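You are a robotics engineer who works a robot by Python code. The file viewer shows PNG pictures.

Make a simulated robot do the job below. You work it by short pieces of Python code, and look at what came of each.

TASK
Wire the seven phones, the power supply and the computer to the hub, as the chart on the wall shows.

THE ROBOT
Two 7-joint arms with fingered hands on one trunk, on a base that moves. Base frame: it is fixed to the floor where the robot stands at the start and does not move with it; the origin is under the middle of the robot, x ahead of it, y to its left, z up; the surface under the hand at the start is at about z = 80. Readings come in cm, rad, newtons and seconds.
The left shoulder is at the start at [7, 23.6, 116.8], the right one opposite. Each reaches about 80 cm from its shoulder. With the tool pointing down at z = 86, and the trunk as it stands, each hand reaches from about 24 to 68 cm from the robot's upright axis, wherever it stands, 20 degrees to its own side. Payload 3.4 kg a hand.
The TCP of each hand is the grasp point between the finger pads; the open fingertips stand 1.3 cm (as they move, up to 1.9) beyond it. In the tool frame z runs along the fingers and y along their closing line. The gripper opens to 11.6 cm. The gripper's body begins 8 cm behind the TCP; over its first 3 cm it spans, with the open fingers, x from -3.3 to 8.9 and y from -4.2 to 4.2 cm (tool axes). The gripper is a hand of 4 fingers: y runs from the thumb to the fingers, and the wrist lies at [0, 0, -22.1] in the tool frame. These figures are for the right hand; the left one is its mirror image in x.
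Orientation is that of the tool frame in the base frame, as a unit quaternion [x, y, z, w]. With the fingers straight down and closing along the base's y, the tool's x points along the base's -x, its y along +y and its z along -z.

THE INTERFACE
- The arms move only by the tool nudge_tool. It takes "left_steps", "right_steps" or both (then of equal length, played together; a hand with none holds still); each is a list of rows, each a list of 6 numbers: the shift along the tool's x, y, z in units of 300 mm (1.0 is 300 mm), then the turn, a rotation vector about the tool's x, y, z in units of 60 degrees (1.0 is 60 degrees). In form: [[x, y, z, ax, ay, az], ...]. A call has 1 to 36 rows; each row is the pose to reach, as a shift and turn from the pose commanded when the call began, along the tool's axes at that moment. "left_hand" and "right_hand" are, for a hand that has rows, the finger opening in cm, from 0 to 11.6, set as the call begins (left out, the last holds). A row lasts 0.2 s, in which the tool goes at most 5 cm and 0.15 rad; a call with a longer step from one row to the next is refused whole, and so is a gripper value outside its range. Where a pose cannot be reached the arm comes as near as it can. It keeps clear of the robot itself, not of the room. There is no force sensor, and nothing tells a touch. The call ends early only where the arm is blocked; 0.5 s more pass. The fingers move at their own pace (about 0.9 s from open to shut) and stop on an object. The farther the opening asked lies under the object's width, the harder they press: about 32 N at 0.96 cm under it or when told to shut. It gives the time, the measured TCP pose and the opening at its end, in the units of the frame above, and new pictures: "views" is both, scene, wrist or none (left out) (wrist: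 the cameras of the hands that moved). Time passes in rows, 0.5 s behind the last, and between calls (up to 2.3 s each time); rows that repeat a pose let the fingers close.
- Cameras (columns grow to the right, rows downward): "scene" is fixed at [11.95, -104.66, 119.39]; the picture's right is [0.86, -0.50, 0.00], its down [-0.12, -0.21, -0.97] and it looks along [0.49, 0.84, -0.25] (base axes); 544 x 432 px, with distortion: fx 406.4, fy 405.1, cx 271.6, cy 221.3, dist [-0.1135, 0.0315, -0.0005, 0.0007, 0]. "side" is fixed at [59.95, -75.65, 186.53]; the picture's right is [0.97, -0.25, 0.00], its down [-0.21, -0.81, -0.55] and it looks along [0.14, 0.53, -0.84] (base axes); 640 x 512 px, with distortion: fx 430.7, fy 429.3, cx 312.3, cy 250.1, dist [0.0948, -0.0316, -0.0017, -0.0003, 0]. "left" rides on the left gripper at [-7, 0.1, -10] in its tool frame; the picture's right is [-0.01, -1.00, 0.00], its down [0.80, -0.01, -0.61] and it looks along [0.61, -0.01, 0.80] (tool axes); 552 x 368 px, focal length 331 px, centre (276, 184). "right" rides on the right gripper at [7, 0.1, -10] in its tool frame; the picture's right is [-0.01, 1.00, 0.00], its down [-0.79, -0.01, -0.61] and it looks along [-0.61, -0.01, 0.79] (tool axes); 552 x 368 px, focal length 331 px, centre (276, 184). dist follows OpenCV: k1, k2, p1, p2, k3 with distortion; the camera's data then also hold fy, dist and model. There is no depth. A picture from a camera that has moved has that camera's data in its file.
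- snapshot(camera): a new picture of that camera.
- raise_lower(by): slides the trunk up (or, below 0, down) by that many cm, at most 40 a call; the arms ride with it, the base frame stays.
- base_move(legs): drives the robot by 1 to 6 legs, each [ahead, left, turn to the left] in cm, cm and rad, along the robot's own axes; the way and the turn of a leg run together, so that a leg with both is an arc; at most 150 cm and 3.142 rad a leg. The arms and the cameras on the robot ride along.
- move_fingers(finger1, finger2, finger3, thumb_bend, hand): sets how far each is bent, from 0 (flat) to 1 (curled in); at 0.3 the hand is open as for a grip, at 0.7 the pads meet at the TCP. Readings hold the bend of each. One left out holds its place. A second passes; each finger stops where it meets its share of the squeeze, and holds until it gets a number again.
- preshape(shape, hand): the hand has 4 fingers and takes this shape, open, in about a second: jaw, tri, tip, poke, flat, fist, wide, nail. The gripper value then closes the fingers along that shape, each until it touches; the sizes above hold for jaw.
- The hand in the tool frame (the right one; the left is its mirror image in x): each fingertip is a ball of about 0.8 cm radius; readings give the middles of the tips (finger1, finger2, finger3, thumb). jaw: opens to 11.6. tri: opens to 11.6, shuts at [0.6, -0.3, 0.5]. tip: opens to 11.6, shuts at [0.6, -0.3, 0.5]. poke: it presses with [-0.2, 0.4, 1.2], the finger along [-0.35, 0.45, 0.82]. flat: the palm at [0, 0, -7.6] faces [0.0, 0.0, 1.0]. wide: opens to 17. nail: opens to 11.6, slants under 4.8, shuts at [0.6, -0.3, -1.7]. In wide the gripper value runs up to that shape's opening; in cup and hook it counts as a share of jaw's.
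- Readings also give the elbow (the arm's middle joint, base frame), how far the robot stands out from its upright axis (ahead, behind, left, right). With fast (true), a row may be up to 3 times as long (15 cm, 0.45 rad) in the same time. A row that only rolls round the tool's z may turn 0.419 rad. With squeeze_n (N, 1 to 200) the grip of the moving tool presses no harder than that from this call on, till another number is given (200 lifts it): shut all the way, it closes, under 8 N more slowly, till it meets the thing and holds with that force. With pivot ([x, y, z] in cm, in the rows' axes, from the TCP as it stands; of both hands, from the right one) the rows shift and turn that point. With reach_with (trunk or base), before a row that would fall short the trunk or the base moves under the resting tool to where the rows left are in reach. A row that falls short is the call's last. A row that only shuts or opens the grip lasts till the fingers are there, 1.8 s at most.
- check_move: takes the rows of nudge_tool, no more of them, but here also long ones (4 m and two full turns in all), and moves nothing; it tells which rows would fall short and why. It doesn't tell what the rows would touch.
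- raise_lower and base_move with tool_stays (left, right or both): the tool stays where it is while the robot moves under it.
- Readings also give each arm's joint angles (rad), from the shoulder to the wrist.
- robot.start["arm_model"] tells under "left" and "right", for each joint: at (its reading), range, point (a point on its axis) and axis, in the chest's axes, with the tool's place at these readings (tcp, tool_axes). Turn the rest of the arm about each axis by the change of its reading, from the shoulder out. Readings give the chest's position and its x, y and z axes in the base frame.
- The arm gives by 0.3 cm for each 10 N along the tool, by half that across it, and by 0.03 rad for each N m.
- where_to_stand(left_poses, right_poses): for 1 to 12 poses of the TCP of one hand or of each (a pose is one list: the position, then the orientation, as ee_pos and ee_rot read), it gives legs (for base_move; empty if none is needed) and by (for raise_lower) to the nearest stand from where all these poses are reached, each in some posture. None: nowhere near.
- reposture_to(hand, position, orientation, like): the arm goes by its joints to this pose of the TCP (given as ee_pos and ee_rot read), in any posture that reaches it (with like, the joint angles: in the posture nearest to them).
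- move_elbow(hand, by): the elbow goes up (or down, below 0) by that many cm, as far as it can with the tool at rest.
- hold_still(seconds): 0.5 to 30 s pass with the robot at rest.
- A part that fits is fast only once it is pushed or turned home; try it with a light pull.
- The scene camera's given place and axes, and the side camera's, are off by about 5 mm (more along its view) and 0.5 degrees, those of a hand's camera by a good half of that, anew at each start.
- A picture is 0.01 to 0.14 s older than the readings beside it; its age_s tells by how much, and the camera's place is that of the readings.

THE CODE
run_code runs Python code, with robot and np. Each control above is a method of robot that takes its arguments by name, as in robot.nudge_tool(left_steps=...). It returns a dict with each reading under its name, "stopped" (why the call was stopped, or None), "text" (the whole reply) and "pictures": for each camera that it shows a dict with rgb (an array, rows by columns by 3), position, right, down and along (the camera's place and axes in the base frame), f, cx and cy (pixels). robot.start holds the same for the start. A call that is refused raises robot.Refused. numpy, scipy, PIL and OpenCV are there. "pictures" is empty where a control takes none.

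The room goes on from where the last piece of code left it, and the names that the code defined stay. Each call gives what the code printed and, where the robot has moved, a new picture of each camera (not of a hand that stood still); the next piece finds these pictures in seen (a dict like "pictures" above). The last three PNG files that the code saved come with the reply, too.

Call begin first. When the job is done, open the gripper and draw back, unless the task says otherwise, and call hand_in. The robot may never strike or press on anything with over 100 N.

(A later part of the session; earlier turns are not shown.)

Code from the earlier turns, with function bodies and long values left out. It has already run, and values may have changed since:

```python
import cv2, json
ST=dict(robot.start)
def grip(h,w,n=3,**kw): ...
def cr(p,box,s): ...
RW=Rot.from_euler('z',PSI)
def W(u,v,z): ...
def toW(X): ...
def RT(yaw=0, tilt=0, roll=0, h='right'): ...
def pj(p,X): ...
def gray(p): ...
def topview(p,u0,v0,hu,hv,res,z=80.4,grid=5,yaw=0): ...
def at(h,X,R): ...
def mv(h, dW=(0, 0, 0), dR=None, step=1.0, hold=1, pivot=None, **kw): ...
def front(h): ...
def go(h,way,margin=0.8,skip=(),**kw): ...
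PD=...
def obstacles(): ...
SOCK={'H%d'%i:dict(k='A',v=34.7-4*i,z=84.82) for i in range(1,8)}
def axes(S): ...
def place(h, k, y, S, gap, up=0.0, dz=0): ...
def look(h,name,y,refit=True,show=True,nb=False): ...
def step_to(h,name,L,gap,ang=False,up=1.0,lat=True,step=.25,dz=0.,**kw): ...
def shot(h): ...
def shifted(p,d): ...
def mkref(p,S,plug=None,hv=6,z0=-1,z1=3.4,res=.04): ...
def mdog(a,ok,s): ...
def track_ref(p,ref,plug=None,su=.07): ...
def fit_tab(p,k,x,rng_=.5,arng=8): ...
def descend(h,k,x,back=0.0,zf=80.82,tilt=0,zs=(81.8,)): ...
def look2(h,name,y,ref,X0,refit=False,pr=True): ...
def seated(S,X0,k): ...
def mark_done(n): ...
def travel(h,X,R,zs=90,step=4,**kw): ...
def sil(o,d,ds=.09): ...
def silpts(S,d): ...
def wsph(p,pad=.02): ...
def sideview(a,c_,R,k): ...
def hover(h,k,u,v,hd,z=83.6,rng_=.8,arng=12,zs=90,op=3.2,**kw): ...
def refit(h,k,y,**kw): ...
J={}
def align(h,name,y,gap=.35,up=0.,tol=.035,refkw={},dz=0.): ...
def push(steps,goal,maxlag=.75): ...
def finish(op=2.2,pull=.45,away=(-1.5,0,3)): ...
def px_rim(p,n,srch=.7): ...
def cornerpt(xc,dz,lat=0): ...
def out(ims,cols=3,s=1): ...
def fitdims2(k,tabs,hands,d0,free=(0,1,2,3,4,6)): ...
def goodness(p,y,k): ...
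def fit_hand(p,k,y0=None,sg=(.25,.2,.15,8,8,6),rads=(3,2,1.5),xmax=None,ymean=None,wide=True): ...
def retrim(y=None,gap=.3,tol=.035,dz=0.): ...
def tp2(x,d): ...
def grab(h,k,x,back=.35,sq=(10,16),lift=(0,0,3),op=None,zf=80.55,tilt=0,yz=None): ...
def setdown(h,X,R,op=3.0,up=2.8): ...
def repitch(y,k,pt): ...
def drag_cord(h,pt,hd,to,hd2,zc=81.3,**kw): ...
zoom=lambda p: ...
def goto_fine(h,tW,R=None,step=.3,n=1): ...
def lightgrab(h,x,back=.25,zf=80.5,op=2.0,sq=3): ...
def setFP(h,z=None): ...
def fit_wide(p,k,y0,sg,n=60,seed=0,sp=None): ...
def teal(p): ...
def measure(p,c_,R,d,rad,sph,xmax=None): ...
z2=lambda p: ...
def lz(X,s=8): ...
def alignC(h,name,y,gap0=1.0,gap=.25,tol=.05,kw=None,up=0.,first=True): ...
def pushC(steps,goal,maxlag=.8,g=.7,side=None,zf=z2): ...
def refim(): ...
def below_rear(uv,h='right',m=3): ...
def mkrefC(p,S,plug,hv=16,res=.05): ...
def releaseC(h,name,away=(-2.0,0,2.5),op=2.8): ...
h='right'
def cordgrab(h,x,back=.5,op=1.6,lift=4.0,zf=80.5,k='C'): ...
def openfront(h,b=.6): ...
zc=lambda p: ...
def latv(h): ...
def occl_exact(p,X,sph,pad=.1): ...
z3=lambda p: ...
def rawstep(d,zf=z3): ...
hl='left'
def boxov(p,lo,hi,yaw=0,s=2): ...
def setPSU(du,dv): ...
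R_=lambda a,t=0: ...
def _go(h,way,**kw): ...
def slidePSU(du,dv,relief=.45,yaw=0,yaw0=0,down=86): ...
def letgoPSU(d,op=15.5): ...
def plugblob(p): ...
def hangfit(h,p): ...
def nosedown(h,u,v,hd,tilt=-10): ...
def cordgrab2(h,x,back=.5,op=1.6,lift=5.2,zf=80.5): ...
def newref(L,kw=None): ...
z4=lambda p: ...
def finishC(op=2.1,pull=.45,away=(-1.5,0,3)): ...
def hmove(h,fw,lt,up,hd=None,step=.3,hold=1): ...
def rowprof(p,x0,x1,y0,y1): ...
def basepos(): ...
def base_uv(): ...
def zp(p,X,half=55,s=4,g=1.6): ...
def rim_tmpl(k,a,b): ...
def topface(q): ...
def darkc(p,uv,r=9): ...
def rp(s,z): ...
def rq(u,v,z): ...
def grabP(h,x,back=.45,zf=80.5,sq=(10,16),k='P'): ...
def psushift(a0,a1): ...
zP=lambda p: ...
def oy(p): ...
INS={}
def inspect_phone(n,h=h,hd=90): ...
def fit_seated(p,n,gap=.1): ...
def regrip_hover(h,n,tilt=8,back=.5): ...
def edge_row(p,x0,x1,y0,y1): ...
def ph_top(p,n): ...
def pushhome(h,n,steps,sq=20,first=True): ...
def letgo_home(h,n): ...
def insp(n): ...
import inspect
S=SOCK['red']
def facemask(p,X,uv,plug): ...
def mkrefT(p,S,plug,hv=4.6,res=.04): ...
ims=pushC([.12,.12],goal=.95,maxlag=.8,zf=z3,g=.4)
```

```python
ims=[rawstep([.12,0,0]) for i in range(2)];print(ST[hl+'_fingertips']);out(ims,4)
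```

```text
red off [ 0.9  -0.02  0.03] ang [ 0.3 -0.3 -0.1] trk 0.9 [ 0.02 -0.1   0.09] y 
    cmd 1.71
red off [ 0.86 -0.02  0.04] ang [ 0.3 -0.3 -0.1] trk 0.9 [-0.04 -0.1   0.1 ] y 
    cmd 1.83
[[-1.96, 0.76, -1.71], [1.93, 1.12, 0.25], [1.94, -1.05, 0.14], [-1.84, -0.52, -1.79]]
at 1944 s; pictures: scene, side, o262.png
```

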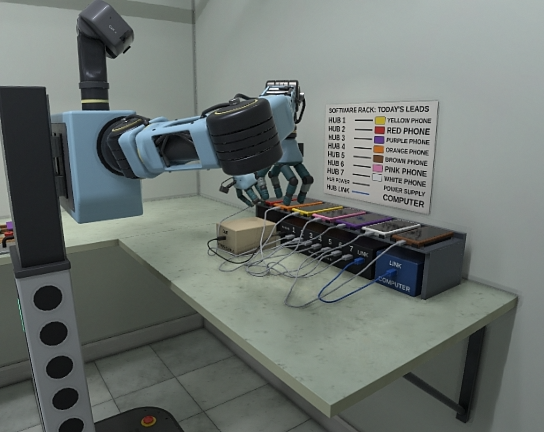

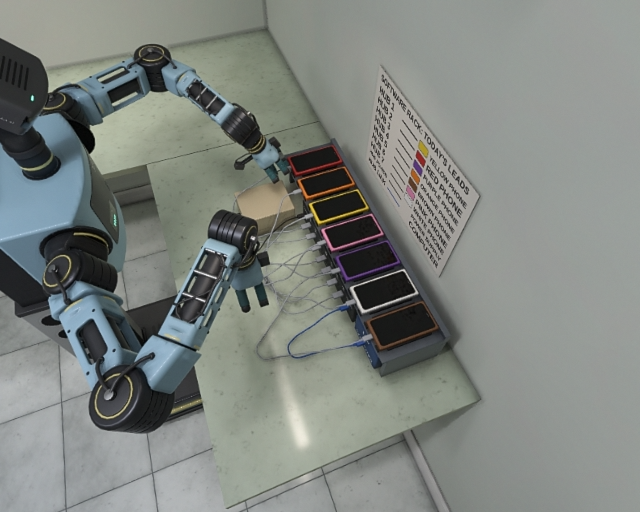

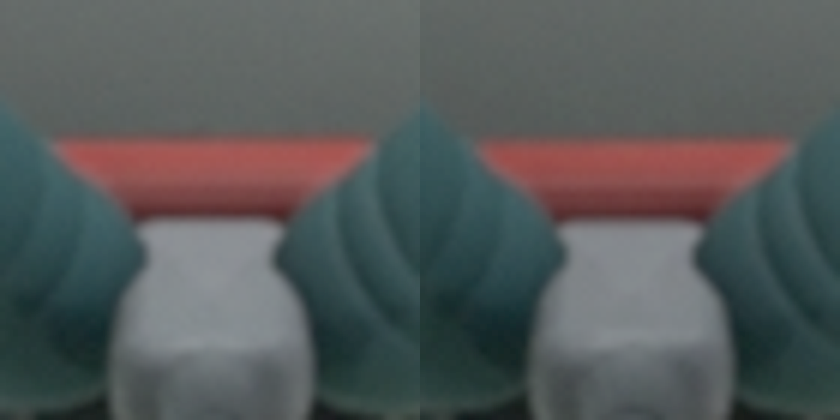

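```python
en=RW.inv().apply(axes(S)[0]);mv(hl,-en*.7,step=.25,hold=1);ims=[z3(shot(hl))]
releaseC(hl,'red');J['modeG']=False;J['modeT']=False;J['modeC']=False
p=shot(hl);ims.append(zp(p,W(S['u']-1,S['v'],S['z']),50,4.2));out(ims+[p['rgb']],3);print(front(hl),front(h))
```

```text
[[-1.96, 0.76, -1.71], [1.92, 3.14, 0.43], [1.85, -2.13, 0.17], [-1.84, -0.52, -1.79]]
[[-1.94, 2.16, -1.74], [1.98, 2.15, -1.82], [1.91, -2.16, -1.81], [-1.88, -2.18, -1.7]] nail
[-5.059 47.227 97.912] [-21.879   6.135 103.921]
at 1950 s; pictures: scene, left, side, o263.png
```

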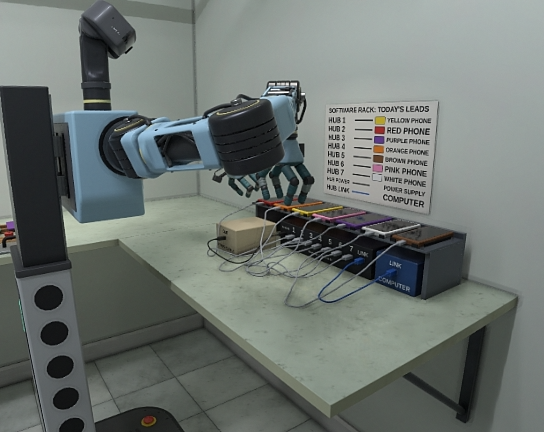

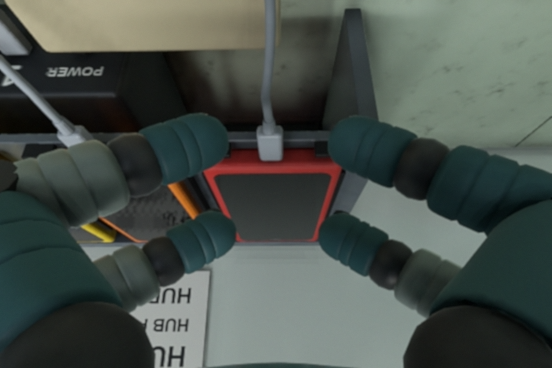

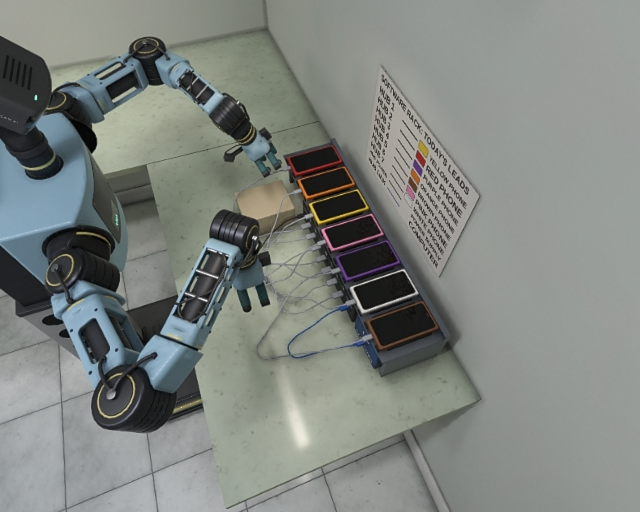

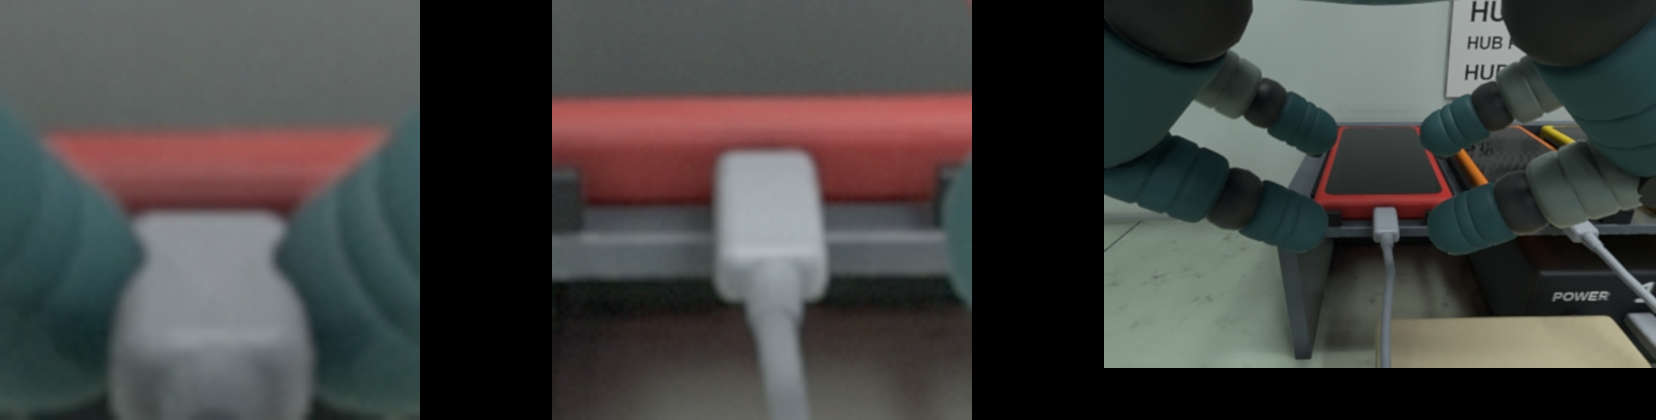

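```python
mv(hl,(0,0,3),step=1.5,hold=0);grip(hl,6,3)
go(hl,[at(hl,W(-5,48,101),RT(-45,0,h=hl))],step=3,hold=0,quiet=True)
im=inspect_phone('red',h=hl,hd=-90);print(front(hl))
def insim(n):
    S=SOCK[n];im=topview(INS[n],S['u']-1.2,S['v'],2.4,1.6,.011,92.9,0);return (255*(im/255.)**(1/1.3)).astype(np.uint8)
out([im,insim('orange'),insim('yellow'),INS['red']['rgb']],4)
```

```text
[-1.57  47.799 97.473]
at 1956 s; pictures: scene, left, side, o264.png
```

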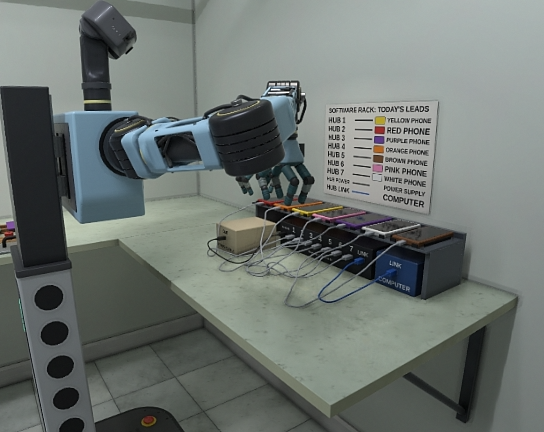

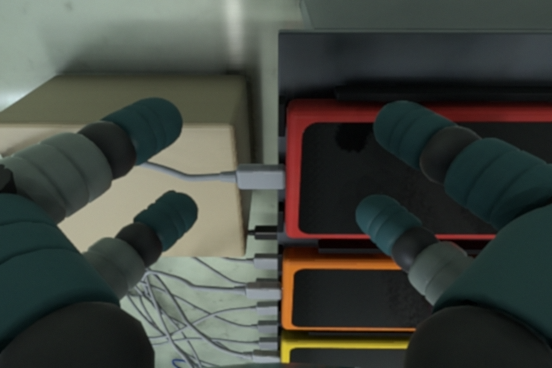

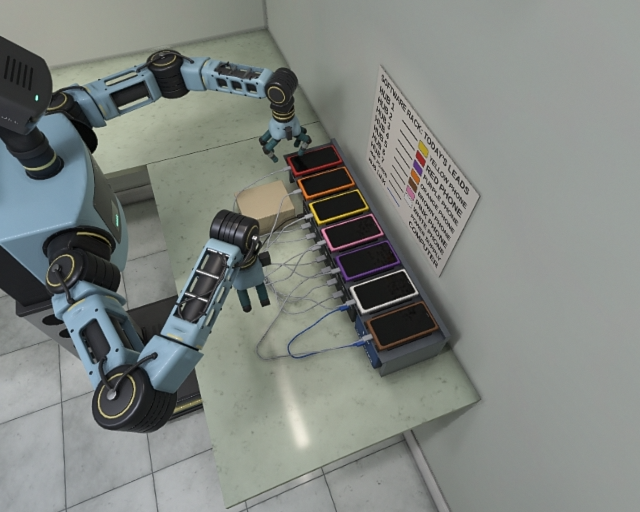

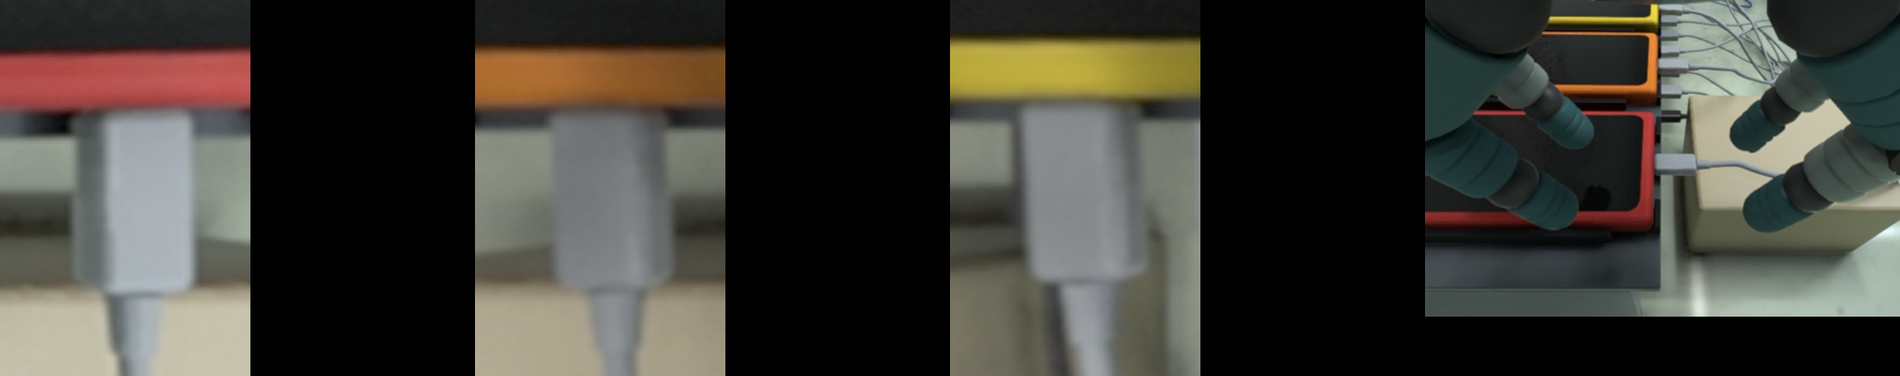

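```python
go(hl,[at(hl,W(-5,50,102),RT(-60,0,h=hl)),at(hl,W(-18,60,104),RT(0,0,h=hl))],step=4,hold=1,quiet=True)
print(obstacles())
HV={}
go(h,[at(h,W(-12,10,102),RT(45,0,h=h))],step=4,hold=0,quiet=True)
for vv in(14,22):
    go(h,[at(h,W(-3.8,vv,96.5),RT(90,0,h=h))],step=3,hold=2,quiet=True);HV[vv]=shot(h)
out([HV[k]['rgb'] for k in HV],2,1.7)
```

```text
{'table': ([-42, -29, 70], [20, 120, 80]), 'hub': ([-0.8, -13.5, 80], [19, 18, 88.5]), 'hub2': ([-0.95, 18, 80], [19, 38, 88.5]), 'shelf': ([-1.3, -15.5, 91.4], [19, 18, 92]), 'shelf2': ([-1.55, 18, 91.4], [19, 54, 92]), 'phones': ([-1.0, -14, 92], [19, 52, 93.4]), 'legL': ([-1, 52, 80], [19, 53.5, 91]), 'legR': ([-0.5, -15.5, 80], [19, -14, 91]), 'wall': ([19, -200, 0], [30, 200, 300]), 'psu': (array([-19.15,  35.3 ,  80.  ]), array([-4.15, 47.3 , 88.5 ])), 'plug_H6': ([np.float64(-4.2936000000000005), np.float64(9.920000000000003), np.float64(84.41999999999999)], [-0.7936, np.float64(11.480000000000002), np.float64(85.22)]), 'plug_H7': ([np.float64(-4.31156875416063), np.float64(5.915345953955657), np.float64(84.34604006713963)], [-0.7615999999999999, np.float64(7.484654046044349), np.float64(85.29395993286036)]), 'plug_HL': ([np.float64(-3.8696), np.float64(2.02), np.float64(84.22999999999999)], [-0.7295999999999999, np.float64(3.3800000000000003), np.float64(85.41)]), 'plug_CL': ([np.float64(-3.7699999999999996), np.float64(-8.18), np.float64(84.22999999999999)], [-0.63, np.float64(-6.82), np.float64(85.41)]), 'plug_white': ([np.float64(-3.84736), np.float64(-0.68), np.float64(92.42)], [-0.70736, np.float64(0.5199999999999999), np.float64(93.02)]), 'plug_H5': ([np.float64(-4.37556875416063), np.float64(13.915345953955656), np.float64(84.34604006713963)], [-0.8256, np.float64(15.48465404604435), np.float64(85.29395993286036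)]), 'plug_brown': ([np.float64(-3.79216), np.float64(-10.08), np.float64(92.33)], [-0.6321599999999999, np.float64(-8.88), np.float64(93.11)]), 'plug_H4': ([np.float64(-4.40756875416063), np.float64(17.915345953955658), np.float64(84.34604006713963)], [-0.8576, np.float64(19.484654046044348), np.float64(85.29395993286036)]), 'plug_H3': ([np.float64(-4.43956875416063), np.float64(21.915345953955658), np.float64(84.34604006713963)], [-0.8896, np.float64(23.484654046044348), np.float64(85.29395993286036)]), 'plug_H2': ([np.float64(-4.47156875416063), np.float64(25.915345953955658), np.float64(84.34604006713963)], [-0.9216, np.float64(27.484654046044348), np.float64(85.29395993286036)]), 'plug_H1': ([np.float64(-4.50356875416063), np.float64(29.915345953955658), np.float64(84.34604006713963)], [-0.9536, np.float64(31.484654046044348), np.float64(85.29395993286036)]), 'plug_pink': ([np.float64(-4.01776), np.float64(18.12), np.float64(92.33)], [-0.85776, np.float64(19.320000000000004), np.float64(93.11)]), 'plug_purple': ([np.float64(-3.9425599999999994), np.float64(8.72), np.float64(92.33)], [-0.7825599999999999, np.float64(9.92), np.float64(93.11)]), 'plug_HP': ([np.float64(-4.3156), np.float64(34.18), np.float64(84.3)], [-0.9856, np.float64(35.220000000000006), np.float64(85.33999999999999)]), 'plug_OUT': ([np.float64(-22.430000000000003), np.float64(40.83), np.float64(84.28)], [-19.1, np.float64(41.870000000000005), np.float64(85.32)]), 'plug_yellow': ([np.float64(-4.09296), np.float64(27.52), np.float64(92.33)], [-0.93296, np.float64(28.720000000000002), np.float64(93.11)]), 'plug_orange': ([np.float64(-4.168159999999999), np.float64(36.919999999999995), np.float64(92.33)], [-1.00816, np.float64(38.12), np.float64(93.11)]), 'plug_red': ([np.float64(-4.24336), np.float64(46.32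), np.float64(92.33)], [-1.0833599999999999, np.float64(47.52), np.float64(93.11)])}
at 1967 s; pictures: scene, right, left, side, o265.png
```

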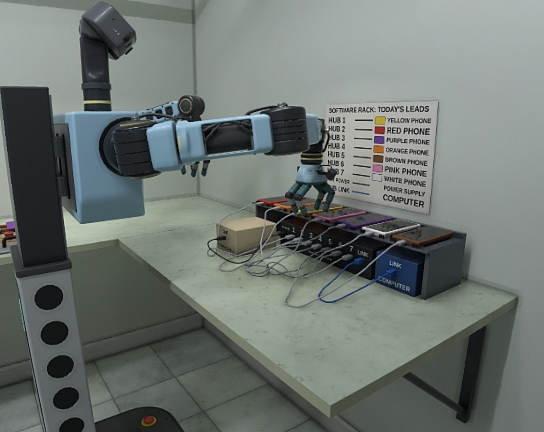

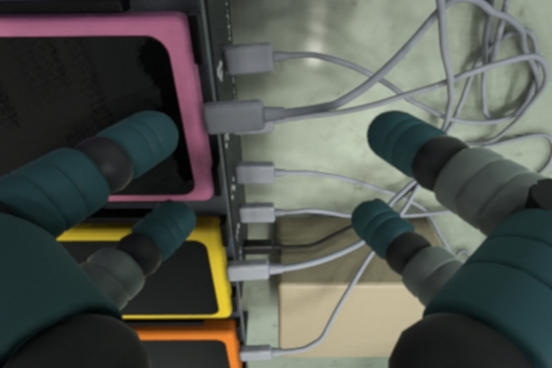

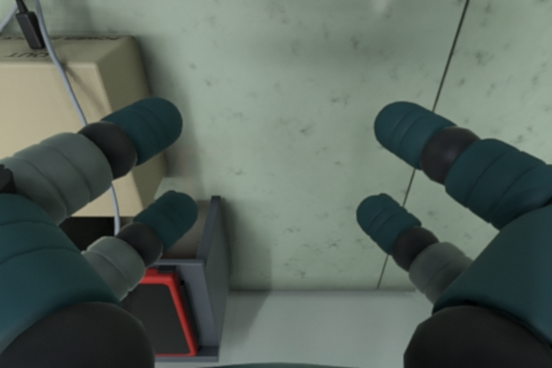

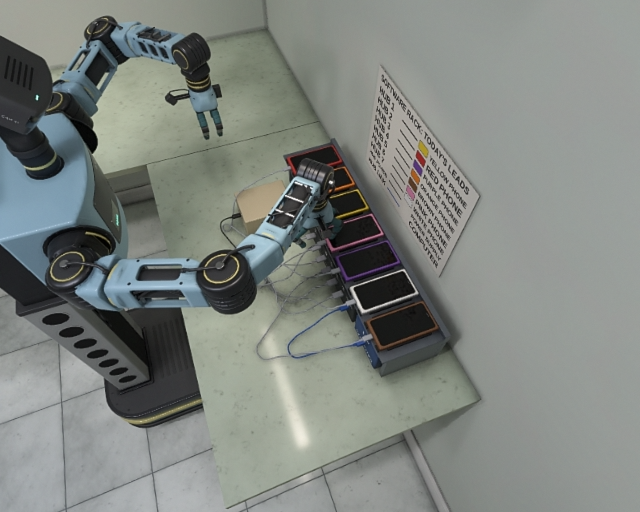

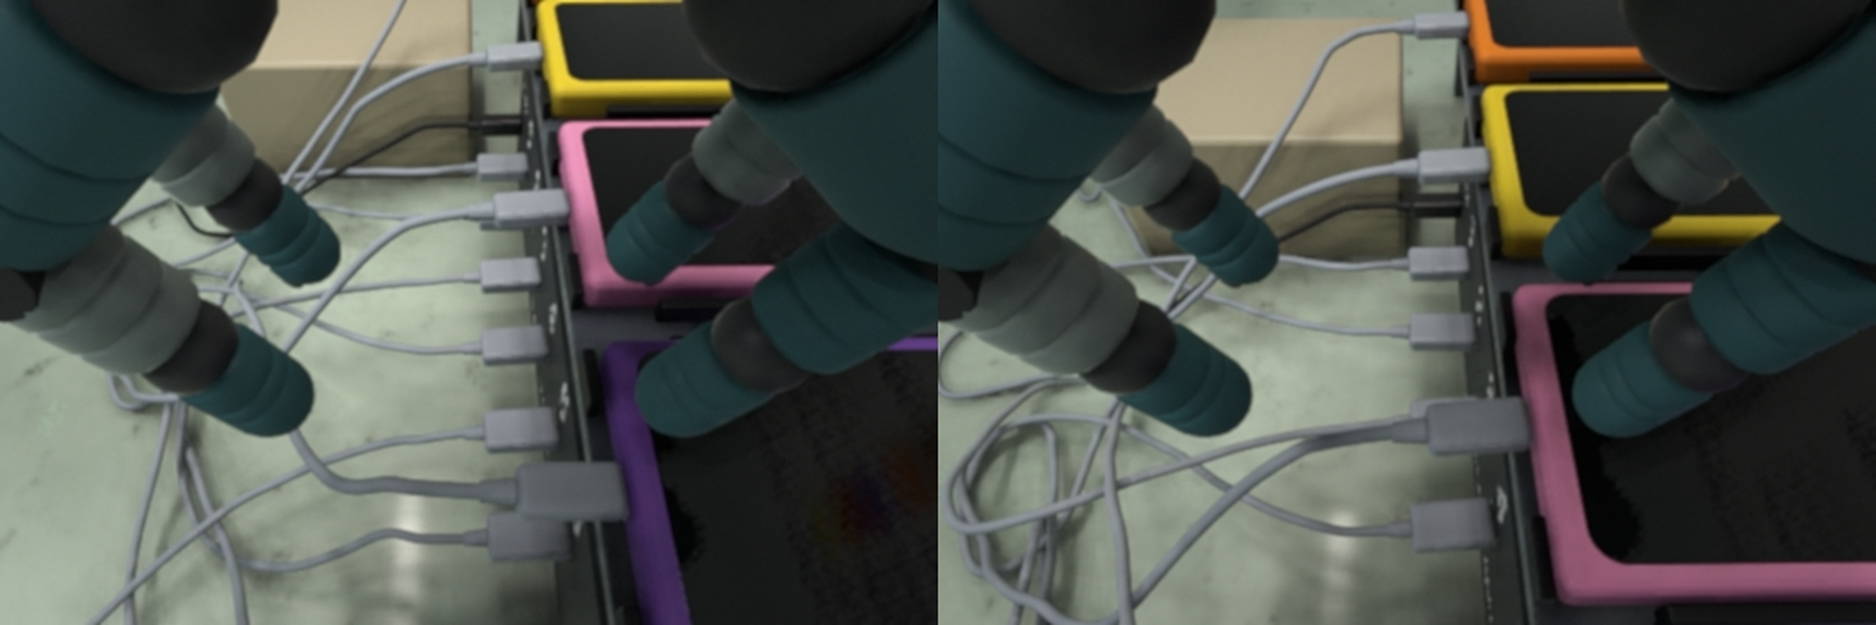

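```python
def gam(im,g=1.5): return (255*(np.asarray(im)/255.)**(1/g)).astype(np.uint8)
ims=[]
for vv in HV:
    ims.append(gam(topview(HV[vv],-2.2,22,2.6,14,.016,85.25,0)))
out(ims,1)
ims=[]
for vv,ns in((14,['H5','H4','H3','H1']),(22,['H4','H2','H1','HP'])):
    for n in ns:
        S=SOCK[n];ims.append(zp(HV[vv],W(S['u']-1.2,S['v'],S['z']+.3),32,7,1.7))
out(ims,4)
```

```text
at 1967 s; pictures: o266.png, o267.png
```

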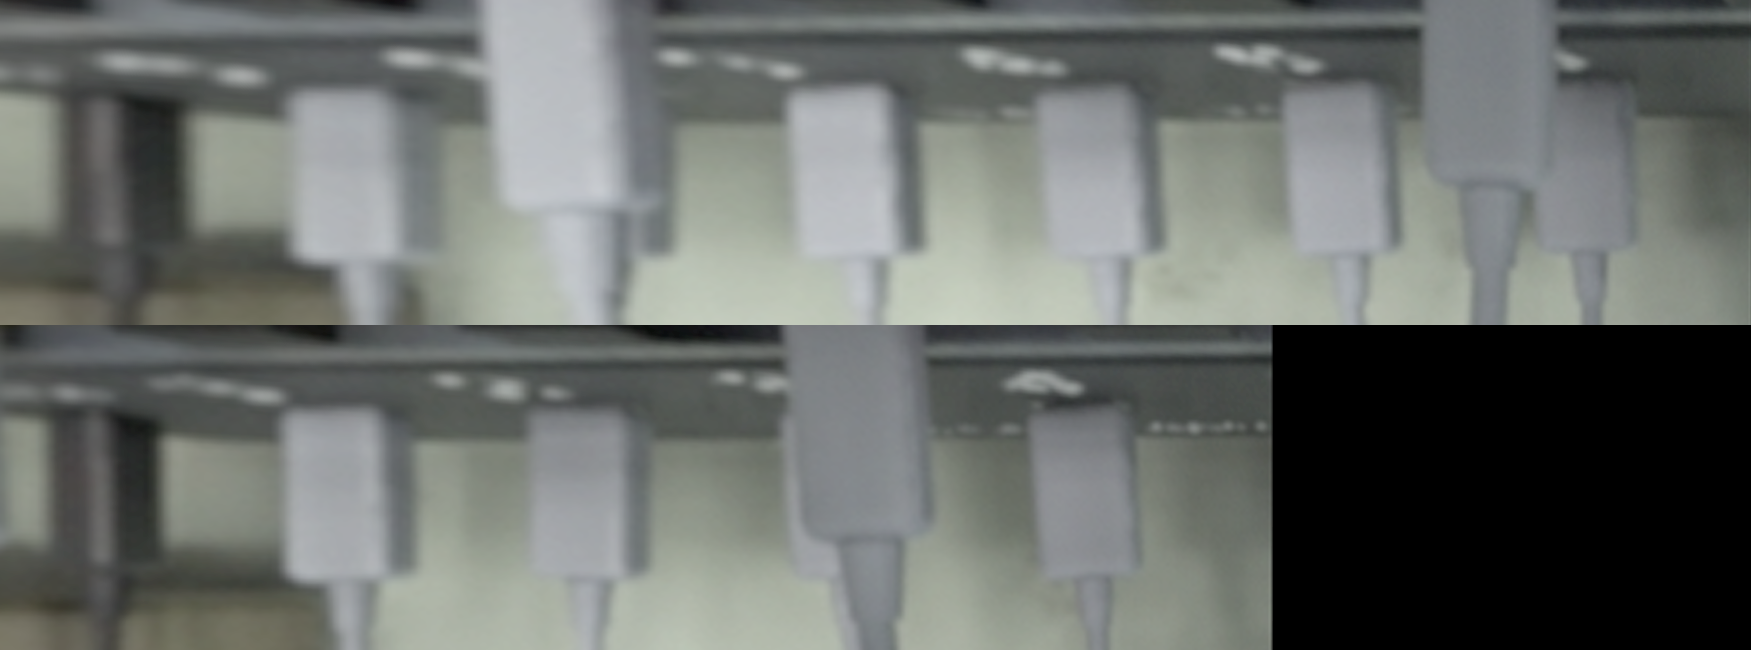

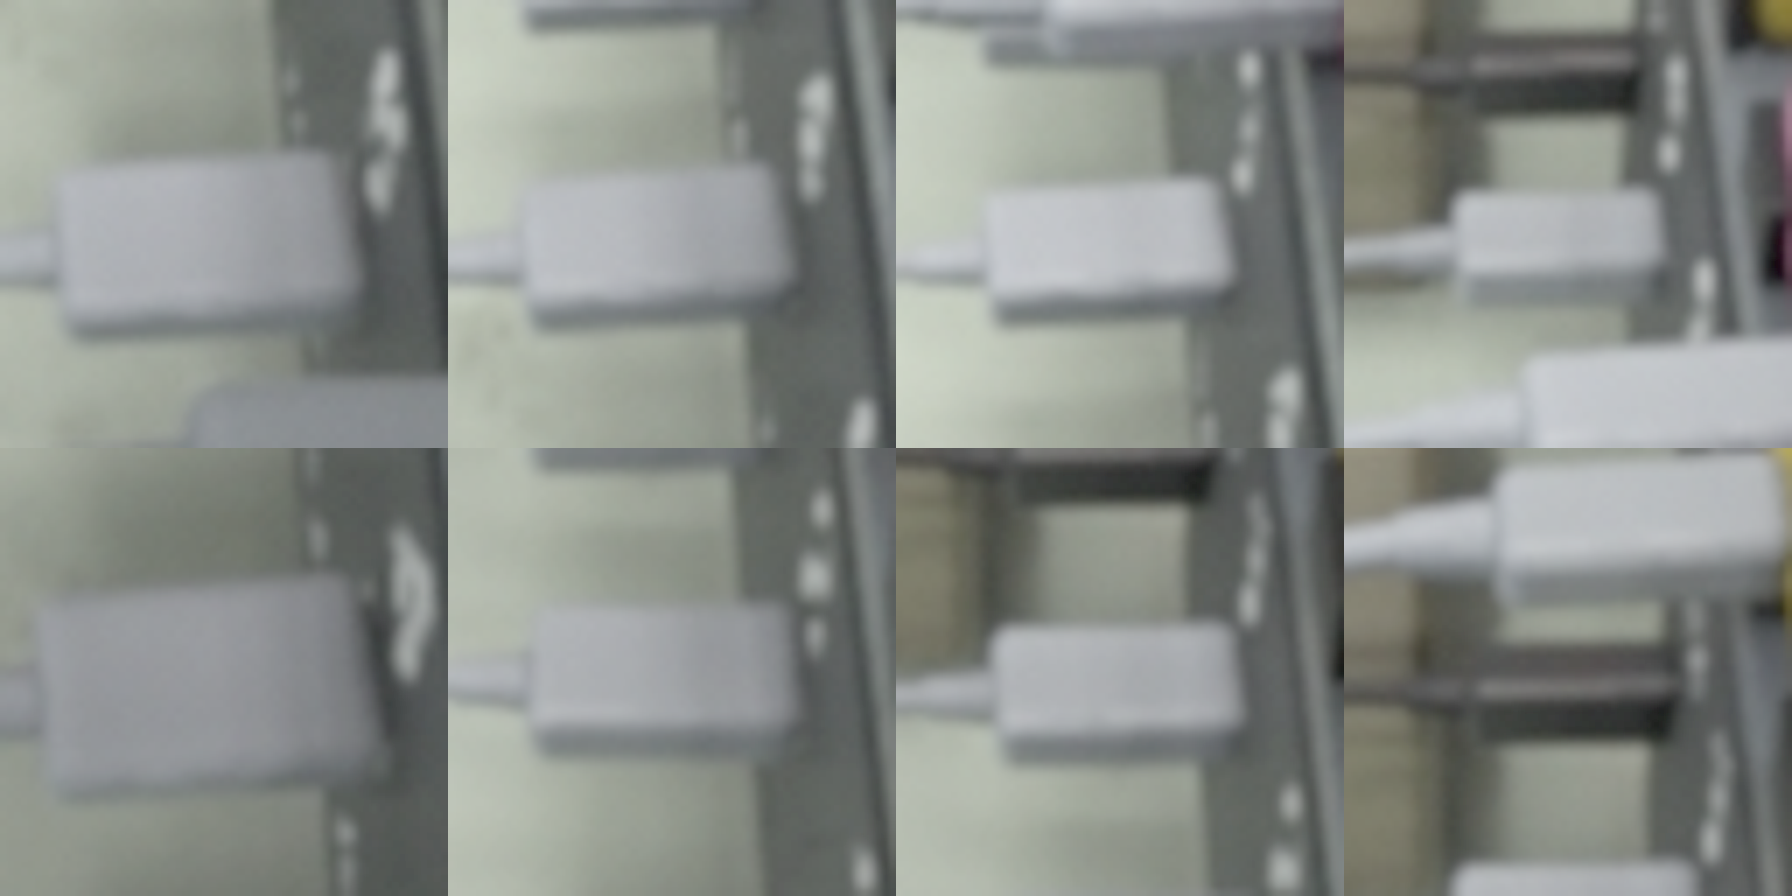

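```python
def prof(p,us,vs,z):
    X=np.array([[W(u,v,z) for v in vs] for u in us]);uv=pj(p,X).astype(np.float32)
    return cv2.remap(gray(p),uv[...,0],uv[...,1],cv2.INTER_CUBIC).mean(1)
def edge(us,g,lo,hi,sign):
    d=np.gradient(cv2.GaussianBlur(g[:,None].astype(np.float32),(0,0),2)[:,0])*sign;m=(us>=lo)&(us<=hi);i=np.argmax(np.where(m,d,-1e9))
    w=np.clip(d[i-8:i+9]-d[i]*.5,0,None);return (us[i-8:i+9]*w).sum()/w.sum()
def hubmeas(p,names):
    us=np.arange(-5,1,.01);c=toW(np.array(p['position']));print('cam',c.round(2))
    for n in names:
        S=SOCK[n];d=PD[S['k']];zt=S['z']+d[2]-.08
        uv=pj(p,W(S['u']-1.3,S['v'],zt))
        if not(5<uv[1]<362): continue
        fr=edge(us,prof(p,us,S['v']+np.linspace(-.35,.35,9),zt),S['u']-.5,S['u']+.4,-1)
        # hub's bottom edge seen beside this plug
        k=(c[2]-80)/(c[2]-S['z']);ub=[]
        for sgn in(-1,1):
            vb=c[1]+(S['v']+sgn*2.0-c[1])*k
            ub.append(edge(us,prof(p,us,vb+np.linspace(-.3,.3,9),80.0),S['u']-.7,S['u']+.6,-1)+.008*(vb-S['v']))
        print(n,'front %.2f  hub foot'%fr,np.round(ub,2),'gap %.2f'%(np.mean(ub)-fr))
hubmeas(HV[14],['H6','H5','H4','H3','H1']);hubmeas(HV[22],['H4','H2','H1'])
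```

```text
cam [ -4.15   5.12 104.92]
H6 front -0.48  hub foot [-0.79 -1.11] gap -0.47
H5 front -0.94  hub foot [-1.14 -0.81] gap -0.04
H4 front -1.04  hub foot [-0.85 -0.86] gap 0.19
H3 front -1.03  hub foot [-0.89 -0.85] gap 0.15
H1 front -1.03  hub foot [-0.92 -0.72] gap 0.21
cam [ -3.81  13.   104.69]
H4 front -0.51  hub foot [-0.47 -0.77] gap -0.11
H2 front -0.96  hub foot [-0.8  -0.76] gap 0.18
H1 front -0.96  hub foot [-0.79 -0.77] gap 0.17
at 1967 s; pictures: none, as the robot has not moved
```

```python
for vv in(17,13,9,5):
    go(h,[at(h,W(-3.4,vv,96.0),RT(90,0,h=h))],step=3,hold=2,quiet=True);HV[vv]=shot(h)
ims=[]
def rz(p,n,res=.008,g=1.0):
    S=SOCK[n];a=topview(p,S['u']-1.2,S['v'],2.1,1.7,res,S['z']+PD[S['k']][2]-.08,0).astype(np.float32)
    return np.clip((a-15)/130*255,0,255).astype(np.uint8)
for vv,n in((22,'H4'),(17,'H5'),(13,'H6'),(9,'H7'),(5,'HL'),(17,'H3'),(9,'H6'),(5,'H7')):
    ims.append(rz(HV[vv],n))
out(ims,4)
```

```text
Traceback (most recent call last):
  File "code342", line 2, in <module>
    go(h,[at(h,W(-3.4,vv,96.0),RT(90,0,h=h))],step=3,hold=2,quiet=True);HV[vv]=shot(h)
    ~~^^^^^^^^^^^^^^^^^^^^^^^^^^^^^^^^^^^^^^^^^^^^^^^^^^^^^^^^^^^^^^^^^
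  File "code26", line 37, in go
    if cs[i][0]<min(margin,c0-.05): raise RuntimeError('too close %s at %s'%(cs[i],toW(rows[i][0])))
                                    ^^^^^^^^^^^^^^^^^^^^^^^^^^^^^^^^^^^^^^^^^^^^^^^^^^^^^^^^^^^^^^^^
RuntimeError: too close (np.float64(0.66), 'phones') at [-3.4  15.1  94.35]
at 1967 s; pictures: none, as the robot has not moved
```

```python
for vv in(17,13,9,5):
    go(h,[at(h,W(-3.4,vv,96.6),RT(90,0,h=h))],step=3,hold=2,quiet=True);HV[vv]=shot(h)
ims=[]
def rz(p,n,res=.008,g=1.0):
    S=SOCK[n];a=topview(p,S['u']-1.2,S['v'],2.1,1.7,res,S['z']+PD[S['k']][2]-.08,0).astype(np.float32)
    return np.clip((a-15)/130*255,0,255).astype(np.uint8)
for vv,n in((22,'H4'),(17,'H5'),(13,'H6'),(9,'H7'),(5,'HL'),(17,'H3'),(9,'H6'),(5,'H7')):
    ims.append(rz(HV[vv],n))
out(ims,4)
```

```text
at 1971 s; pictures: scene, right, side, o268.png
```

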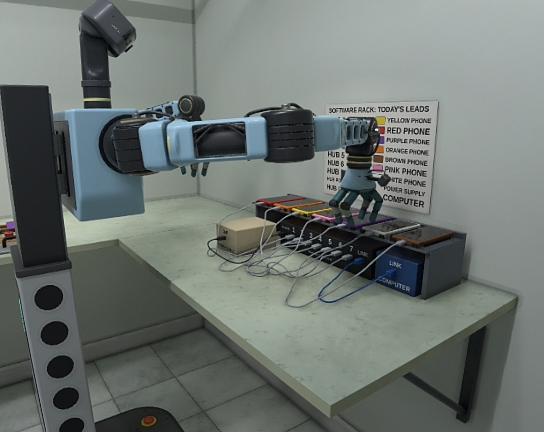

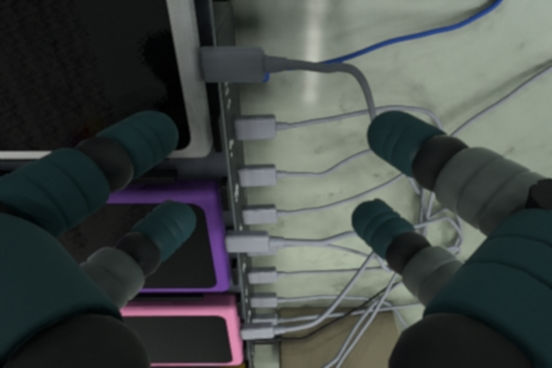

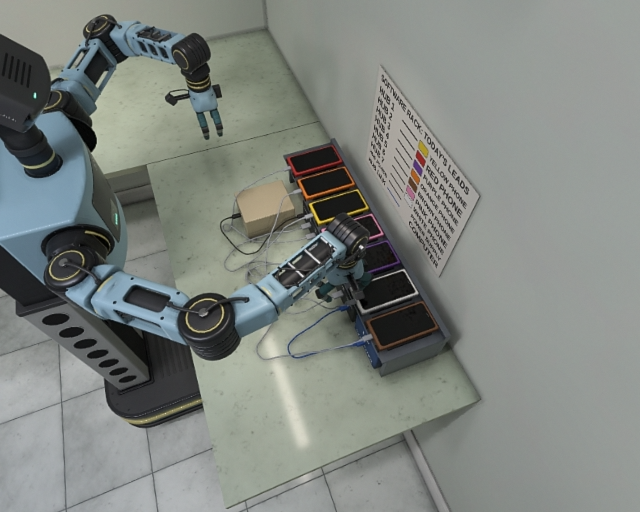

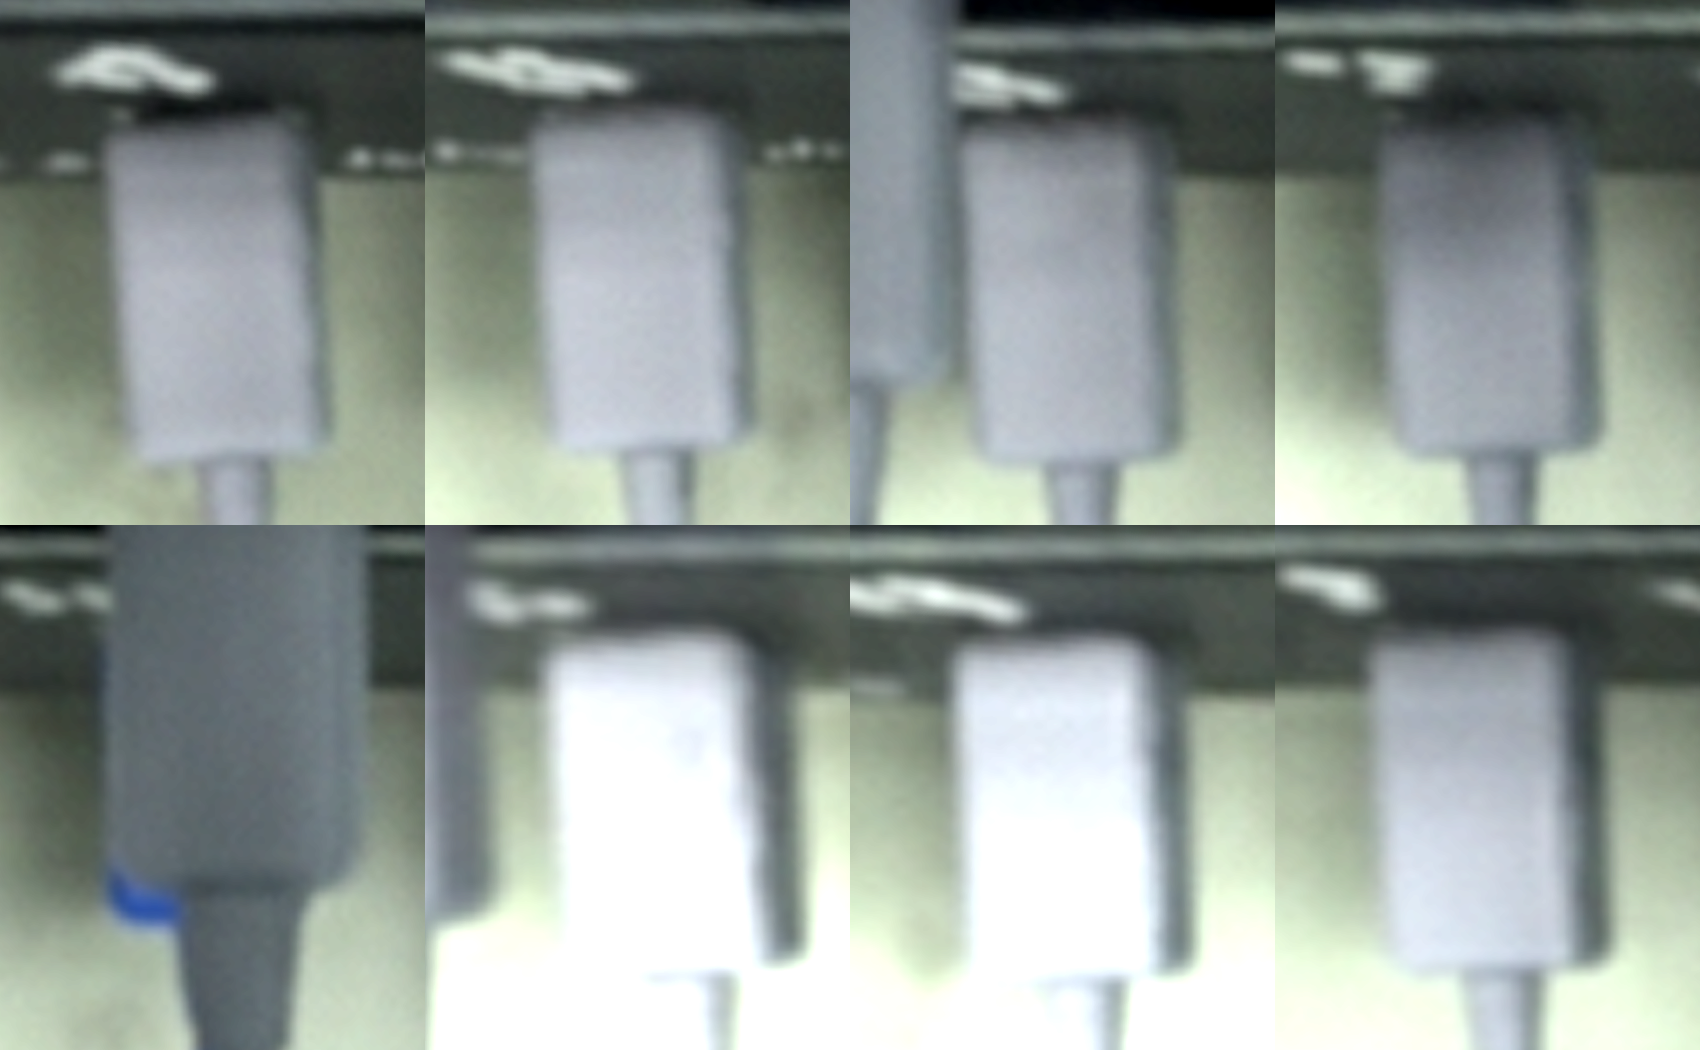

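```python
def chprof(p,us,vs,z,ch):
    X=np.array([[W(u,v,z) for v in vs] for u in us]);uv=pj(p,X).astype(np.float32);a=p['rgb'].astype(np.float32)
    g=a[...,1]-a[...,2] if ch=='gb' else gray(p)
    return cv2.remap(g,uv[...,0],uv[...,1],cv2.INTER_CUBIC).mean(1)
def footline(p,v0,v1):
    us=np.arange(-2.5,.5,.01);pts=[]
    for v in np.arange(v0,v1,.4):
        uv=pj(p,W(-.9,v,80))
        if not(5<uv[1]<362): continue
        g=prof(p,us,v+np.linspace(-.1,.1,3),80.0);e=edge(us,g,-1.4,-.3,-1)
        i=np.searchsorted(us,e);a=g[i-40:i-15].mean();b=g[i+12:i+22].mean()
        gb=chprof(p,us,[v],80.,'gb')[i-40:i-15].mean()
        if a>1.6*b and gb>6: pts.append((v,e))
    pts=np.array(pts);w=np.ones(len(pts),bool)
    for i in range(5):
        k=np.polyfit(pts[w,0],pts[w,1],1);r=pts[:,1]-np.polyval(k,pts[:,0]);w=np.abs(r)<max(.03,2*r[w].std())
    return k,w.sum(),r[w].std()
for vv in HV:
    p=HV[vv];c=toW(np.array(p['position']));k,n_,sd=footline(p,0,37);print(vv,'cam',c.round(2),'foot',k.round(4),n_,round(sd,3))
    ims=[]
    for n in ['HL','H7','H6','H5','H4','H3','H2','H1','HP']:
        S=SOCK[n];d=PD[S['k']];zt=S['z']+d[2]-.15;uv=pj(p,W(S['u']-2*d[0],S['v'],zt))
        if not(8<uv[1]<330): continue
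        us=np.arange(-5,-2,.01);vs=S['v']+np.r_[np.linspace(-.6,-.42,4),np.linspace(.45,.6,4)]*d[1]/.785
        g=chprof(p,us,vs,zt,'gb' if S['k']=='A' else 'g');e=edge(us,g,-4.1,-3.0,-1)
        print('   ',n,'rear %.2f  out of face %.2f  excess %.2f'%(e,np.polyval(k,S['v'])-e,np.polyval(k,S['v'])-e-2*d[0]))
```

```text
14 cam [ -4.15   5.12 104.92] foot [-0.006 -0.711] 11 0.012
    H6 rear -3.65  out of face 2.87  excess 0.12
    H5 rear -3.66  out of face 2.86  excess 0.11
    H4 rear -3.78  out of face 2.95  excess 0.20
    H3 rear -3.73  out of face 2.87  excess 0.12
    H2 rear -3.71  out of face 2.82  excess 0.07
    H1 rear -3.89  out of face 2.98  excess 0.23
    HP rear -3.75  out of face 2.82  excess 0.29
22 cam [ -3.81  13.   104.69] foot [-0.005 -0.663] 11 0.008
    H4 rear -3.65  out of face 2.90  excess 0.15
    H3 rear -3.69  out of face 2.91  excess 0.16
    H2 rear -3.68  out of face 2.89  excess 0.14
    H1 rear -3.73  out of face 2.91  excess 0.16
    HP rear -3.71  out of face 2.88  excess 0.35
17 cam [ -3.35   8.14 104.64] foot [-0.007 -0.59 ] 8 0.01
    H5 rear -3.55  out of face 2.86  excess 0.11
    H4 rear -3.61  out of face 2.89  excess 0.14
    H3 rear -3.61  out of face 2.86  excess 0.11
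    H2 rear -3.63  out of face 2.85  excess 0.10
    H1 rear -3.70  out of face 2.90  excess 0.15
    HP rear -4.13  out of face 3.29  excess 0.76
13 cam [ -3.47   4.28 105.1 ] foot [-0.006 -0.693] 8 0.008
    H6 rear -3.64  out of face 2.88  excess 0.13
    H5 rear -3.66  out of face 2.88  excess 0.13
    H4 rear -3.71  out of face 2.90  excess 0.15
    H3 rear -3.68  out of face 2.84  excess 0.09
    H2 rear -3.81  out of face 2.95  excess 0.20
    H1 rear -3.83  out of face 2.95  excess 0.20
    HP rear -3.02  out of face 2.11  excess -0.42
9 cam [ -3.45   0.08 104.77] foot [-0.006 -0.622] 11 0.006
    H7 rear -3.51  out of face 2.84  excess 0.09
    H6 rear -3.57  out of face 2.88  excess 0.13
    H5 rear -3.93  out of face 3.21  excess 0.46
    H4 rear -3.66  out of face 2.92  excess 0.17
    H3 rear -3.70  out of face 2.93  excess 0.18
    H2 rear -3.66  out of face 2.87  excess 0.12
    H1 rear -3.75  out of face 2.93  excess 0.18
    HP rear -4.14  out of face 3.29  excess 0.76
5 cam [ -3.34  -3.68 105.1 ] foot [-0.007 -0.535] 12 0.009
    HL rear -3.03  out of face 2.47  excess 0.13
    H7 rear -3.47  out of face 2.89  excess 0.14
    H6 rear -3.49  out of face 2.88  excess 0.13
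    H5 rear -3.56  out of face 2.93  excess 0.18
    H4 rear -3.60  out of face 2.94  excess 0.19
    H3 rear -3.64  out of face 2.95  excess 0.20
    H2 rear -3.64  out of face 2.93  excess 0.18
    H1 rear -3.77  out of face 3.04  excess 0.29
    HP rear -4.12  out of face 3.36  excess 0.83
at 1971 s; pictures: none, as the robot has not moved
```

```python
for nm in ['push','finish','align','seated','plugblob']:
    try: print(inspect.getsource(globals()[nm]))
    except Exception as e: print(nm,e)
go(h,[at(h,W(-8,5,102),RT(60,0,h=h)),at(h,W(-16,8,101),RT(0,10,h=h))],step=4,hold=2,quiet=True)
grip(h,9,3);pa=shot(h)
go(h,[at(h,W(-16,22,101),RT(0,10,h=h))],step=4,hold=2,quiet=True);pb=shot(h)
s2=robot.snapshot(camera='scene')['pictures']['scene']
out([pa['rgb'],pb['rgb']],2,1.7);out([cr(s2,(200,190,430,320),7)],1)
```

```text
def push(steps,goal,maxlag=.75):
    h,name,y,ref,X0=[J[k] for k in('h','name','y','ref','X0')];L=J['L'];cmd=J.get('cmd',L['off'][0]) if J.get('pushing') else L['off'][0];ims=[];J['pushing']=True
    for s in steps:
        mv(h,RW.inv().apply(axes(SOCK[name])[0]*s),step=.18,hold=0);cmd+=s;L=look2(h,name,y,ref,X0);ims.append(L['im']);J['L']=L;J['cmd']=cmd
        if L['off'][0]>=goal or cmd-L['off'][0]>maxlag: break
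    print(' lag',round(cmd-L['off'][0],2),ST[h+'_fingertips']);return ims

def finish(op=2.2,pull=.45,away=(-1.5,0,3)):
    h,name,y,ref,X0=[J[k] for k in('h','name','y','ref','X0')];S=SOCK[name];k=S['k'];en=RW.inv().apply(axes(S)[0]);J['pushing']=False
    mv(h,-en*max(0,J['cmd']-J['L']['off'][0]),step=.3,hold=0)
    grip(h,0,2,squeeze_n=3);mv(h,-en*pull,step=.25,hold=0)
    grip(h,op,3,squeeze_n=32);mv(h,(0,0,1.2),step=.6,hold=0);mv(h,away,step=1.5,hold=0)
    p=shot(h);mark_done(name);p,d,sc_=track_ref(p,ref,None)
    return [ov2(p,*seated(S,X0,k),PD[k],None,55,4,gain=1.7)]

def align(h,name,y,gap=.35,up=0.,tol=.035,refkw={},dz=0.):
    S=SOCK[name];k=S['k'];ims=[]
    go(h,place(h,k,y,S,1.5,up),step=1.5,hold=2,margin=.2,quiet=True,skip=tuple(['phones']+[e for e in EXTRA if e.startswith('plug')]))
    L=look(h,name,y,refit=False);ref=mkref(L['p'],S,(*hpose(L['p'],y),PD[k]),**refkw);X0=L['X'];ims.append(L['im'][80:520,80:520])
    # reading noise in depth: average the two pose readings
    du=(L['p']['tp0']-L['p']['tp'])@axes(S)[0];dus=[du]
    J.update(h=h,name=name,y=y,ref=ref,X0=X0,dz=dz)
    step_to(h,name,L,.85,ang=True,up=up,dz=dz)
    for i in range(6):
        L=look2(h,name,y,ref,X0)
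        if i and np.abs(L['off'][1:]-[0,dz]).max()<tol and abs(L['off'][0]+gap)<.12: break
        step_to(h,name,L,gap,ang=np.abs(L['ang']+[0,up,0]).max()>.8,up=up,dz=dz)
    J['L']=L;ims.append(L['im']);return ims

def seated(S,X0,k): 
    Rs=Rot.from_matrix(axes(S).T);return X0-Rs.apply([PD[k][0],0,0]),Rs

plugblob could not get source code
at 1977 s; pictures: scene, right, side, o269.png, o270.png
```

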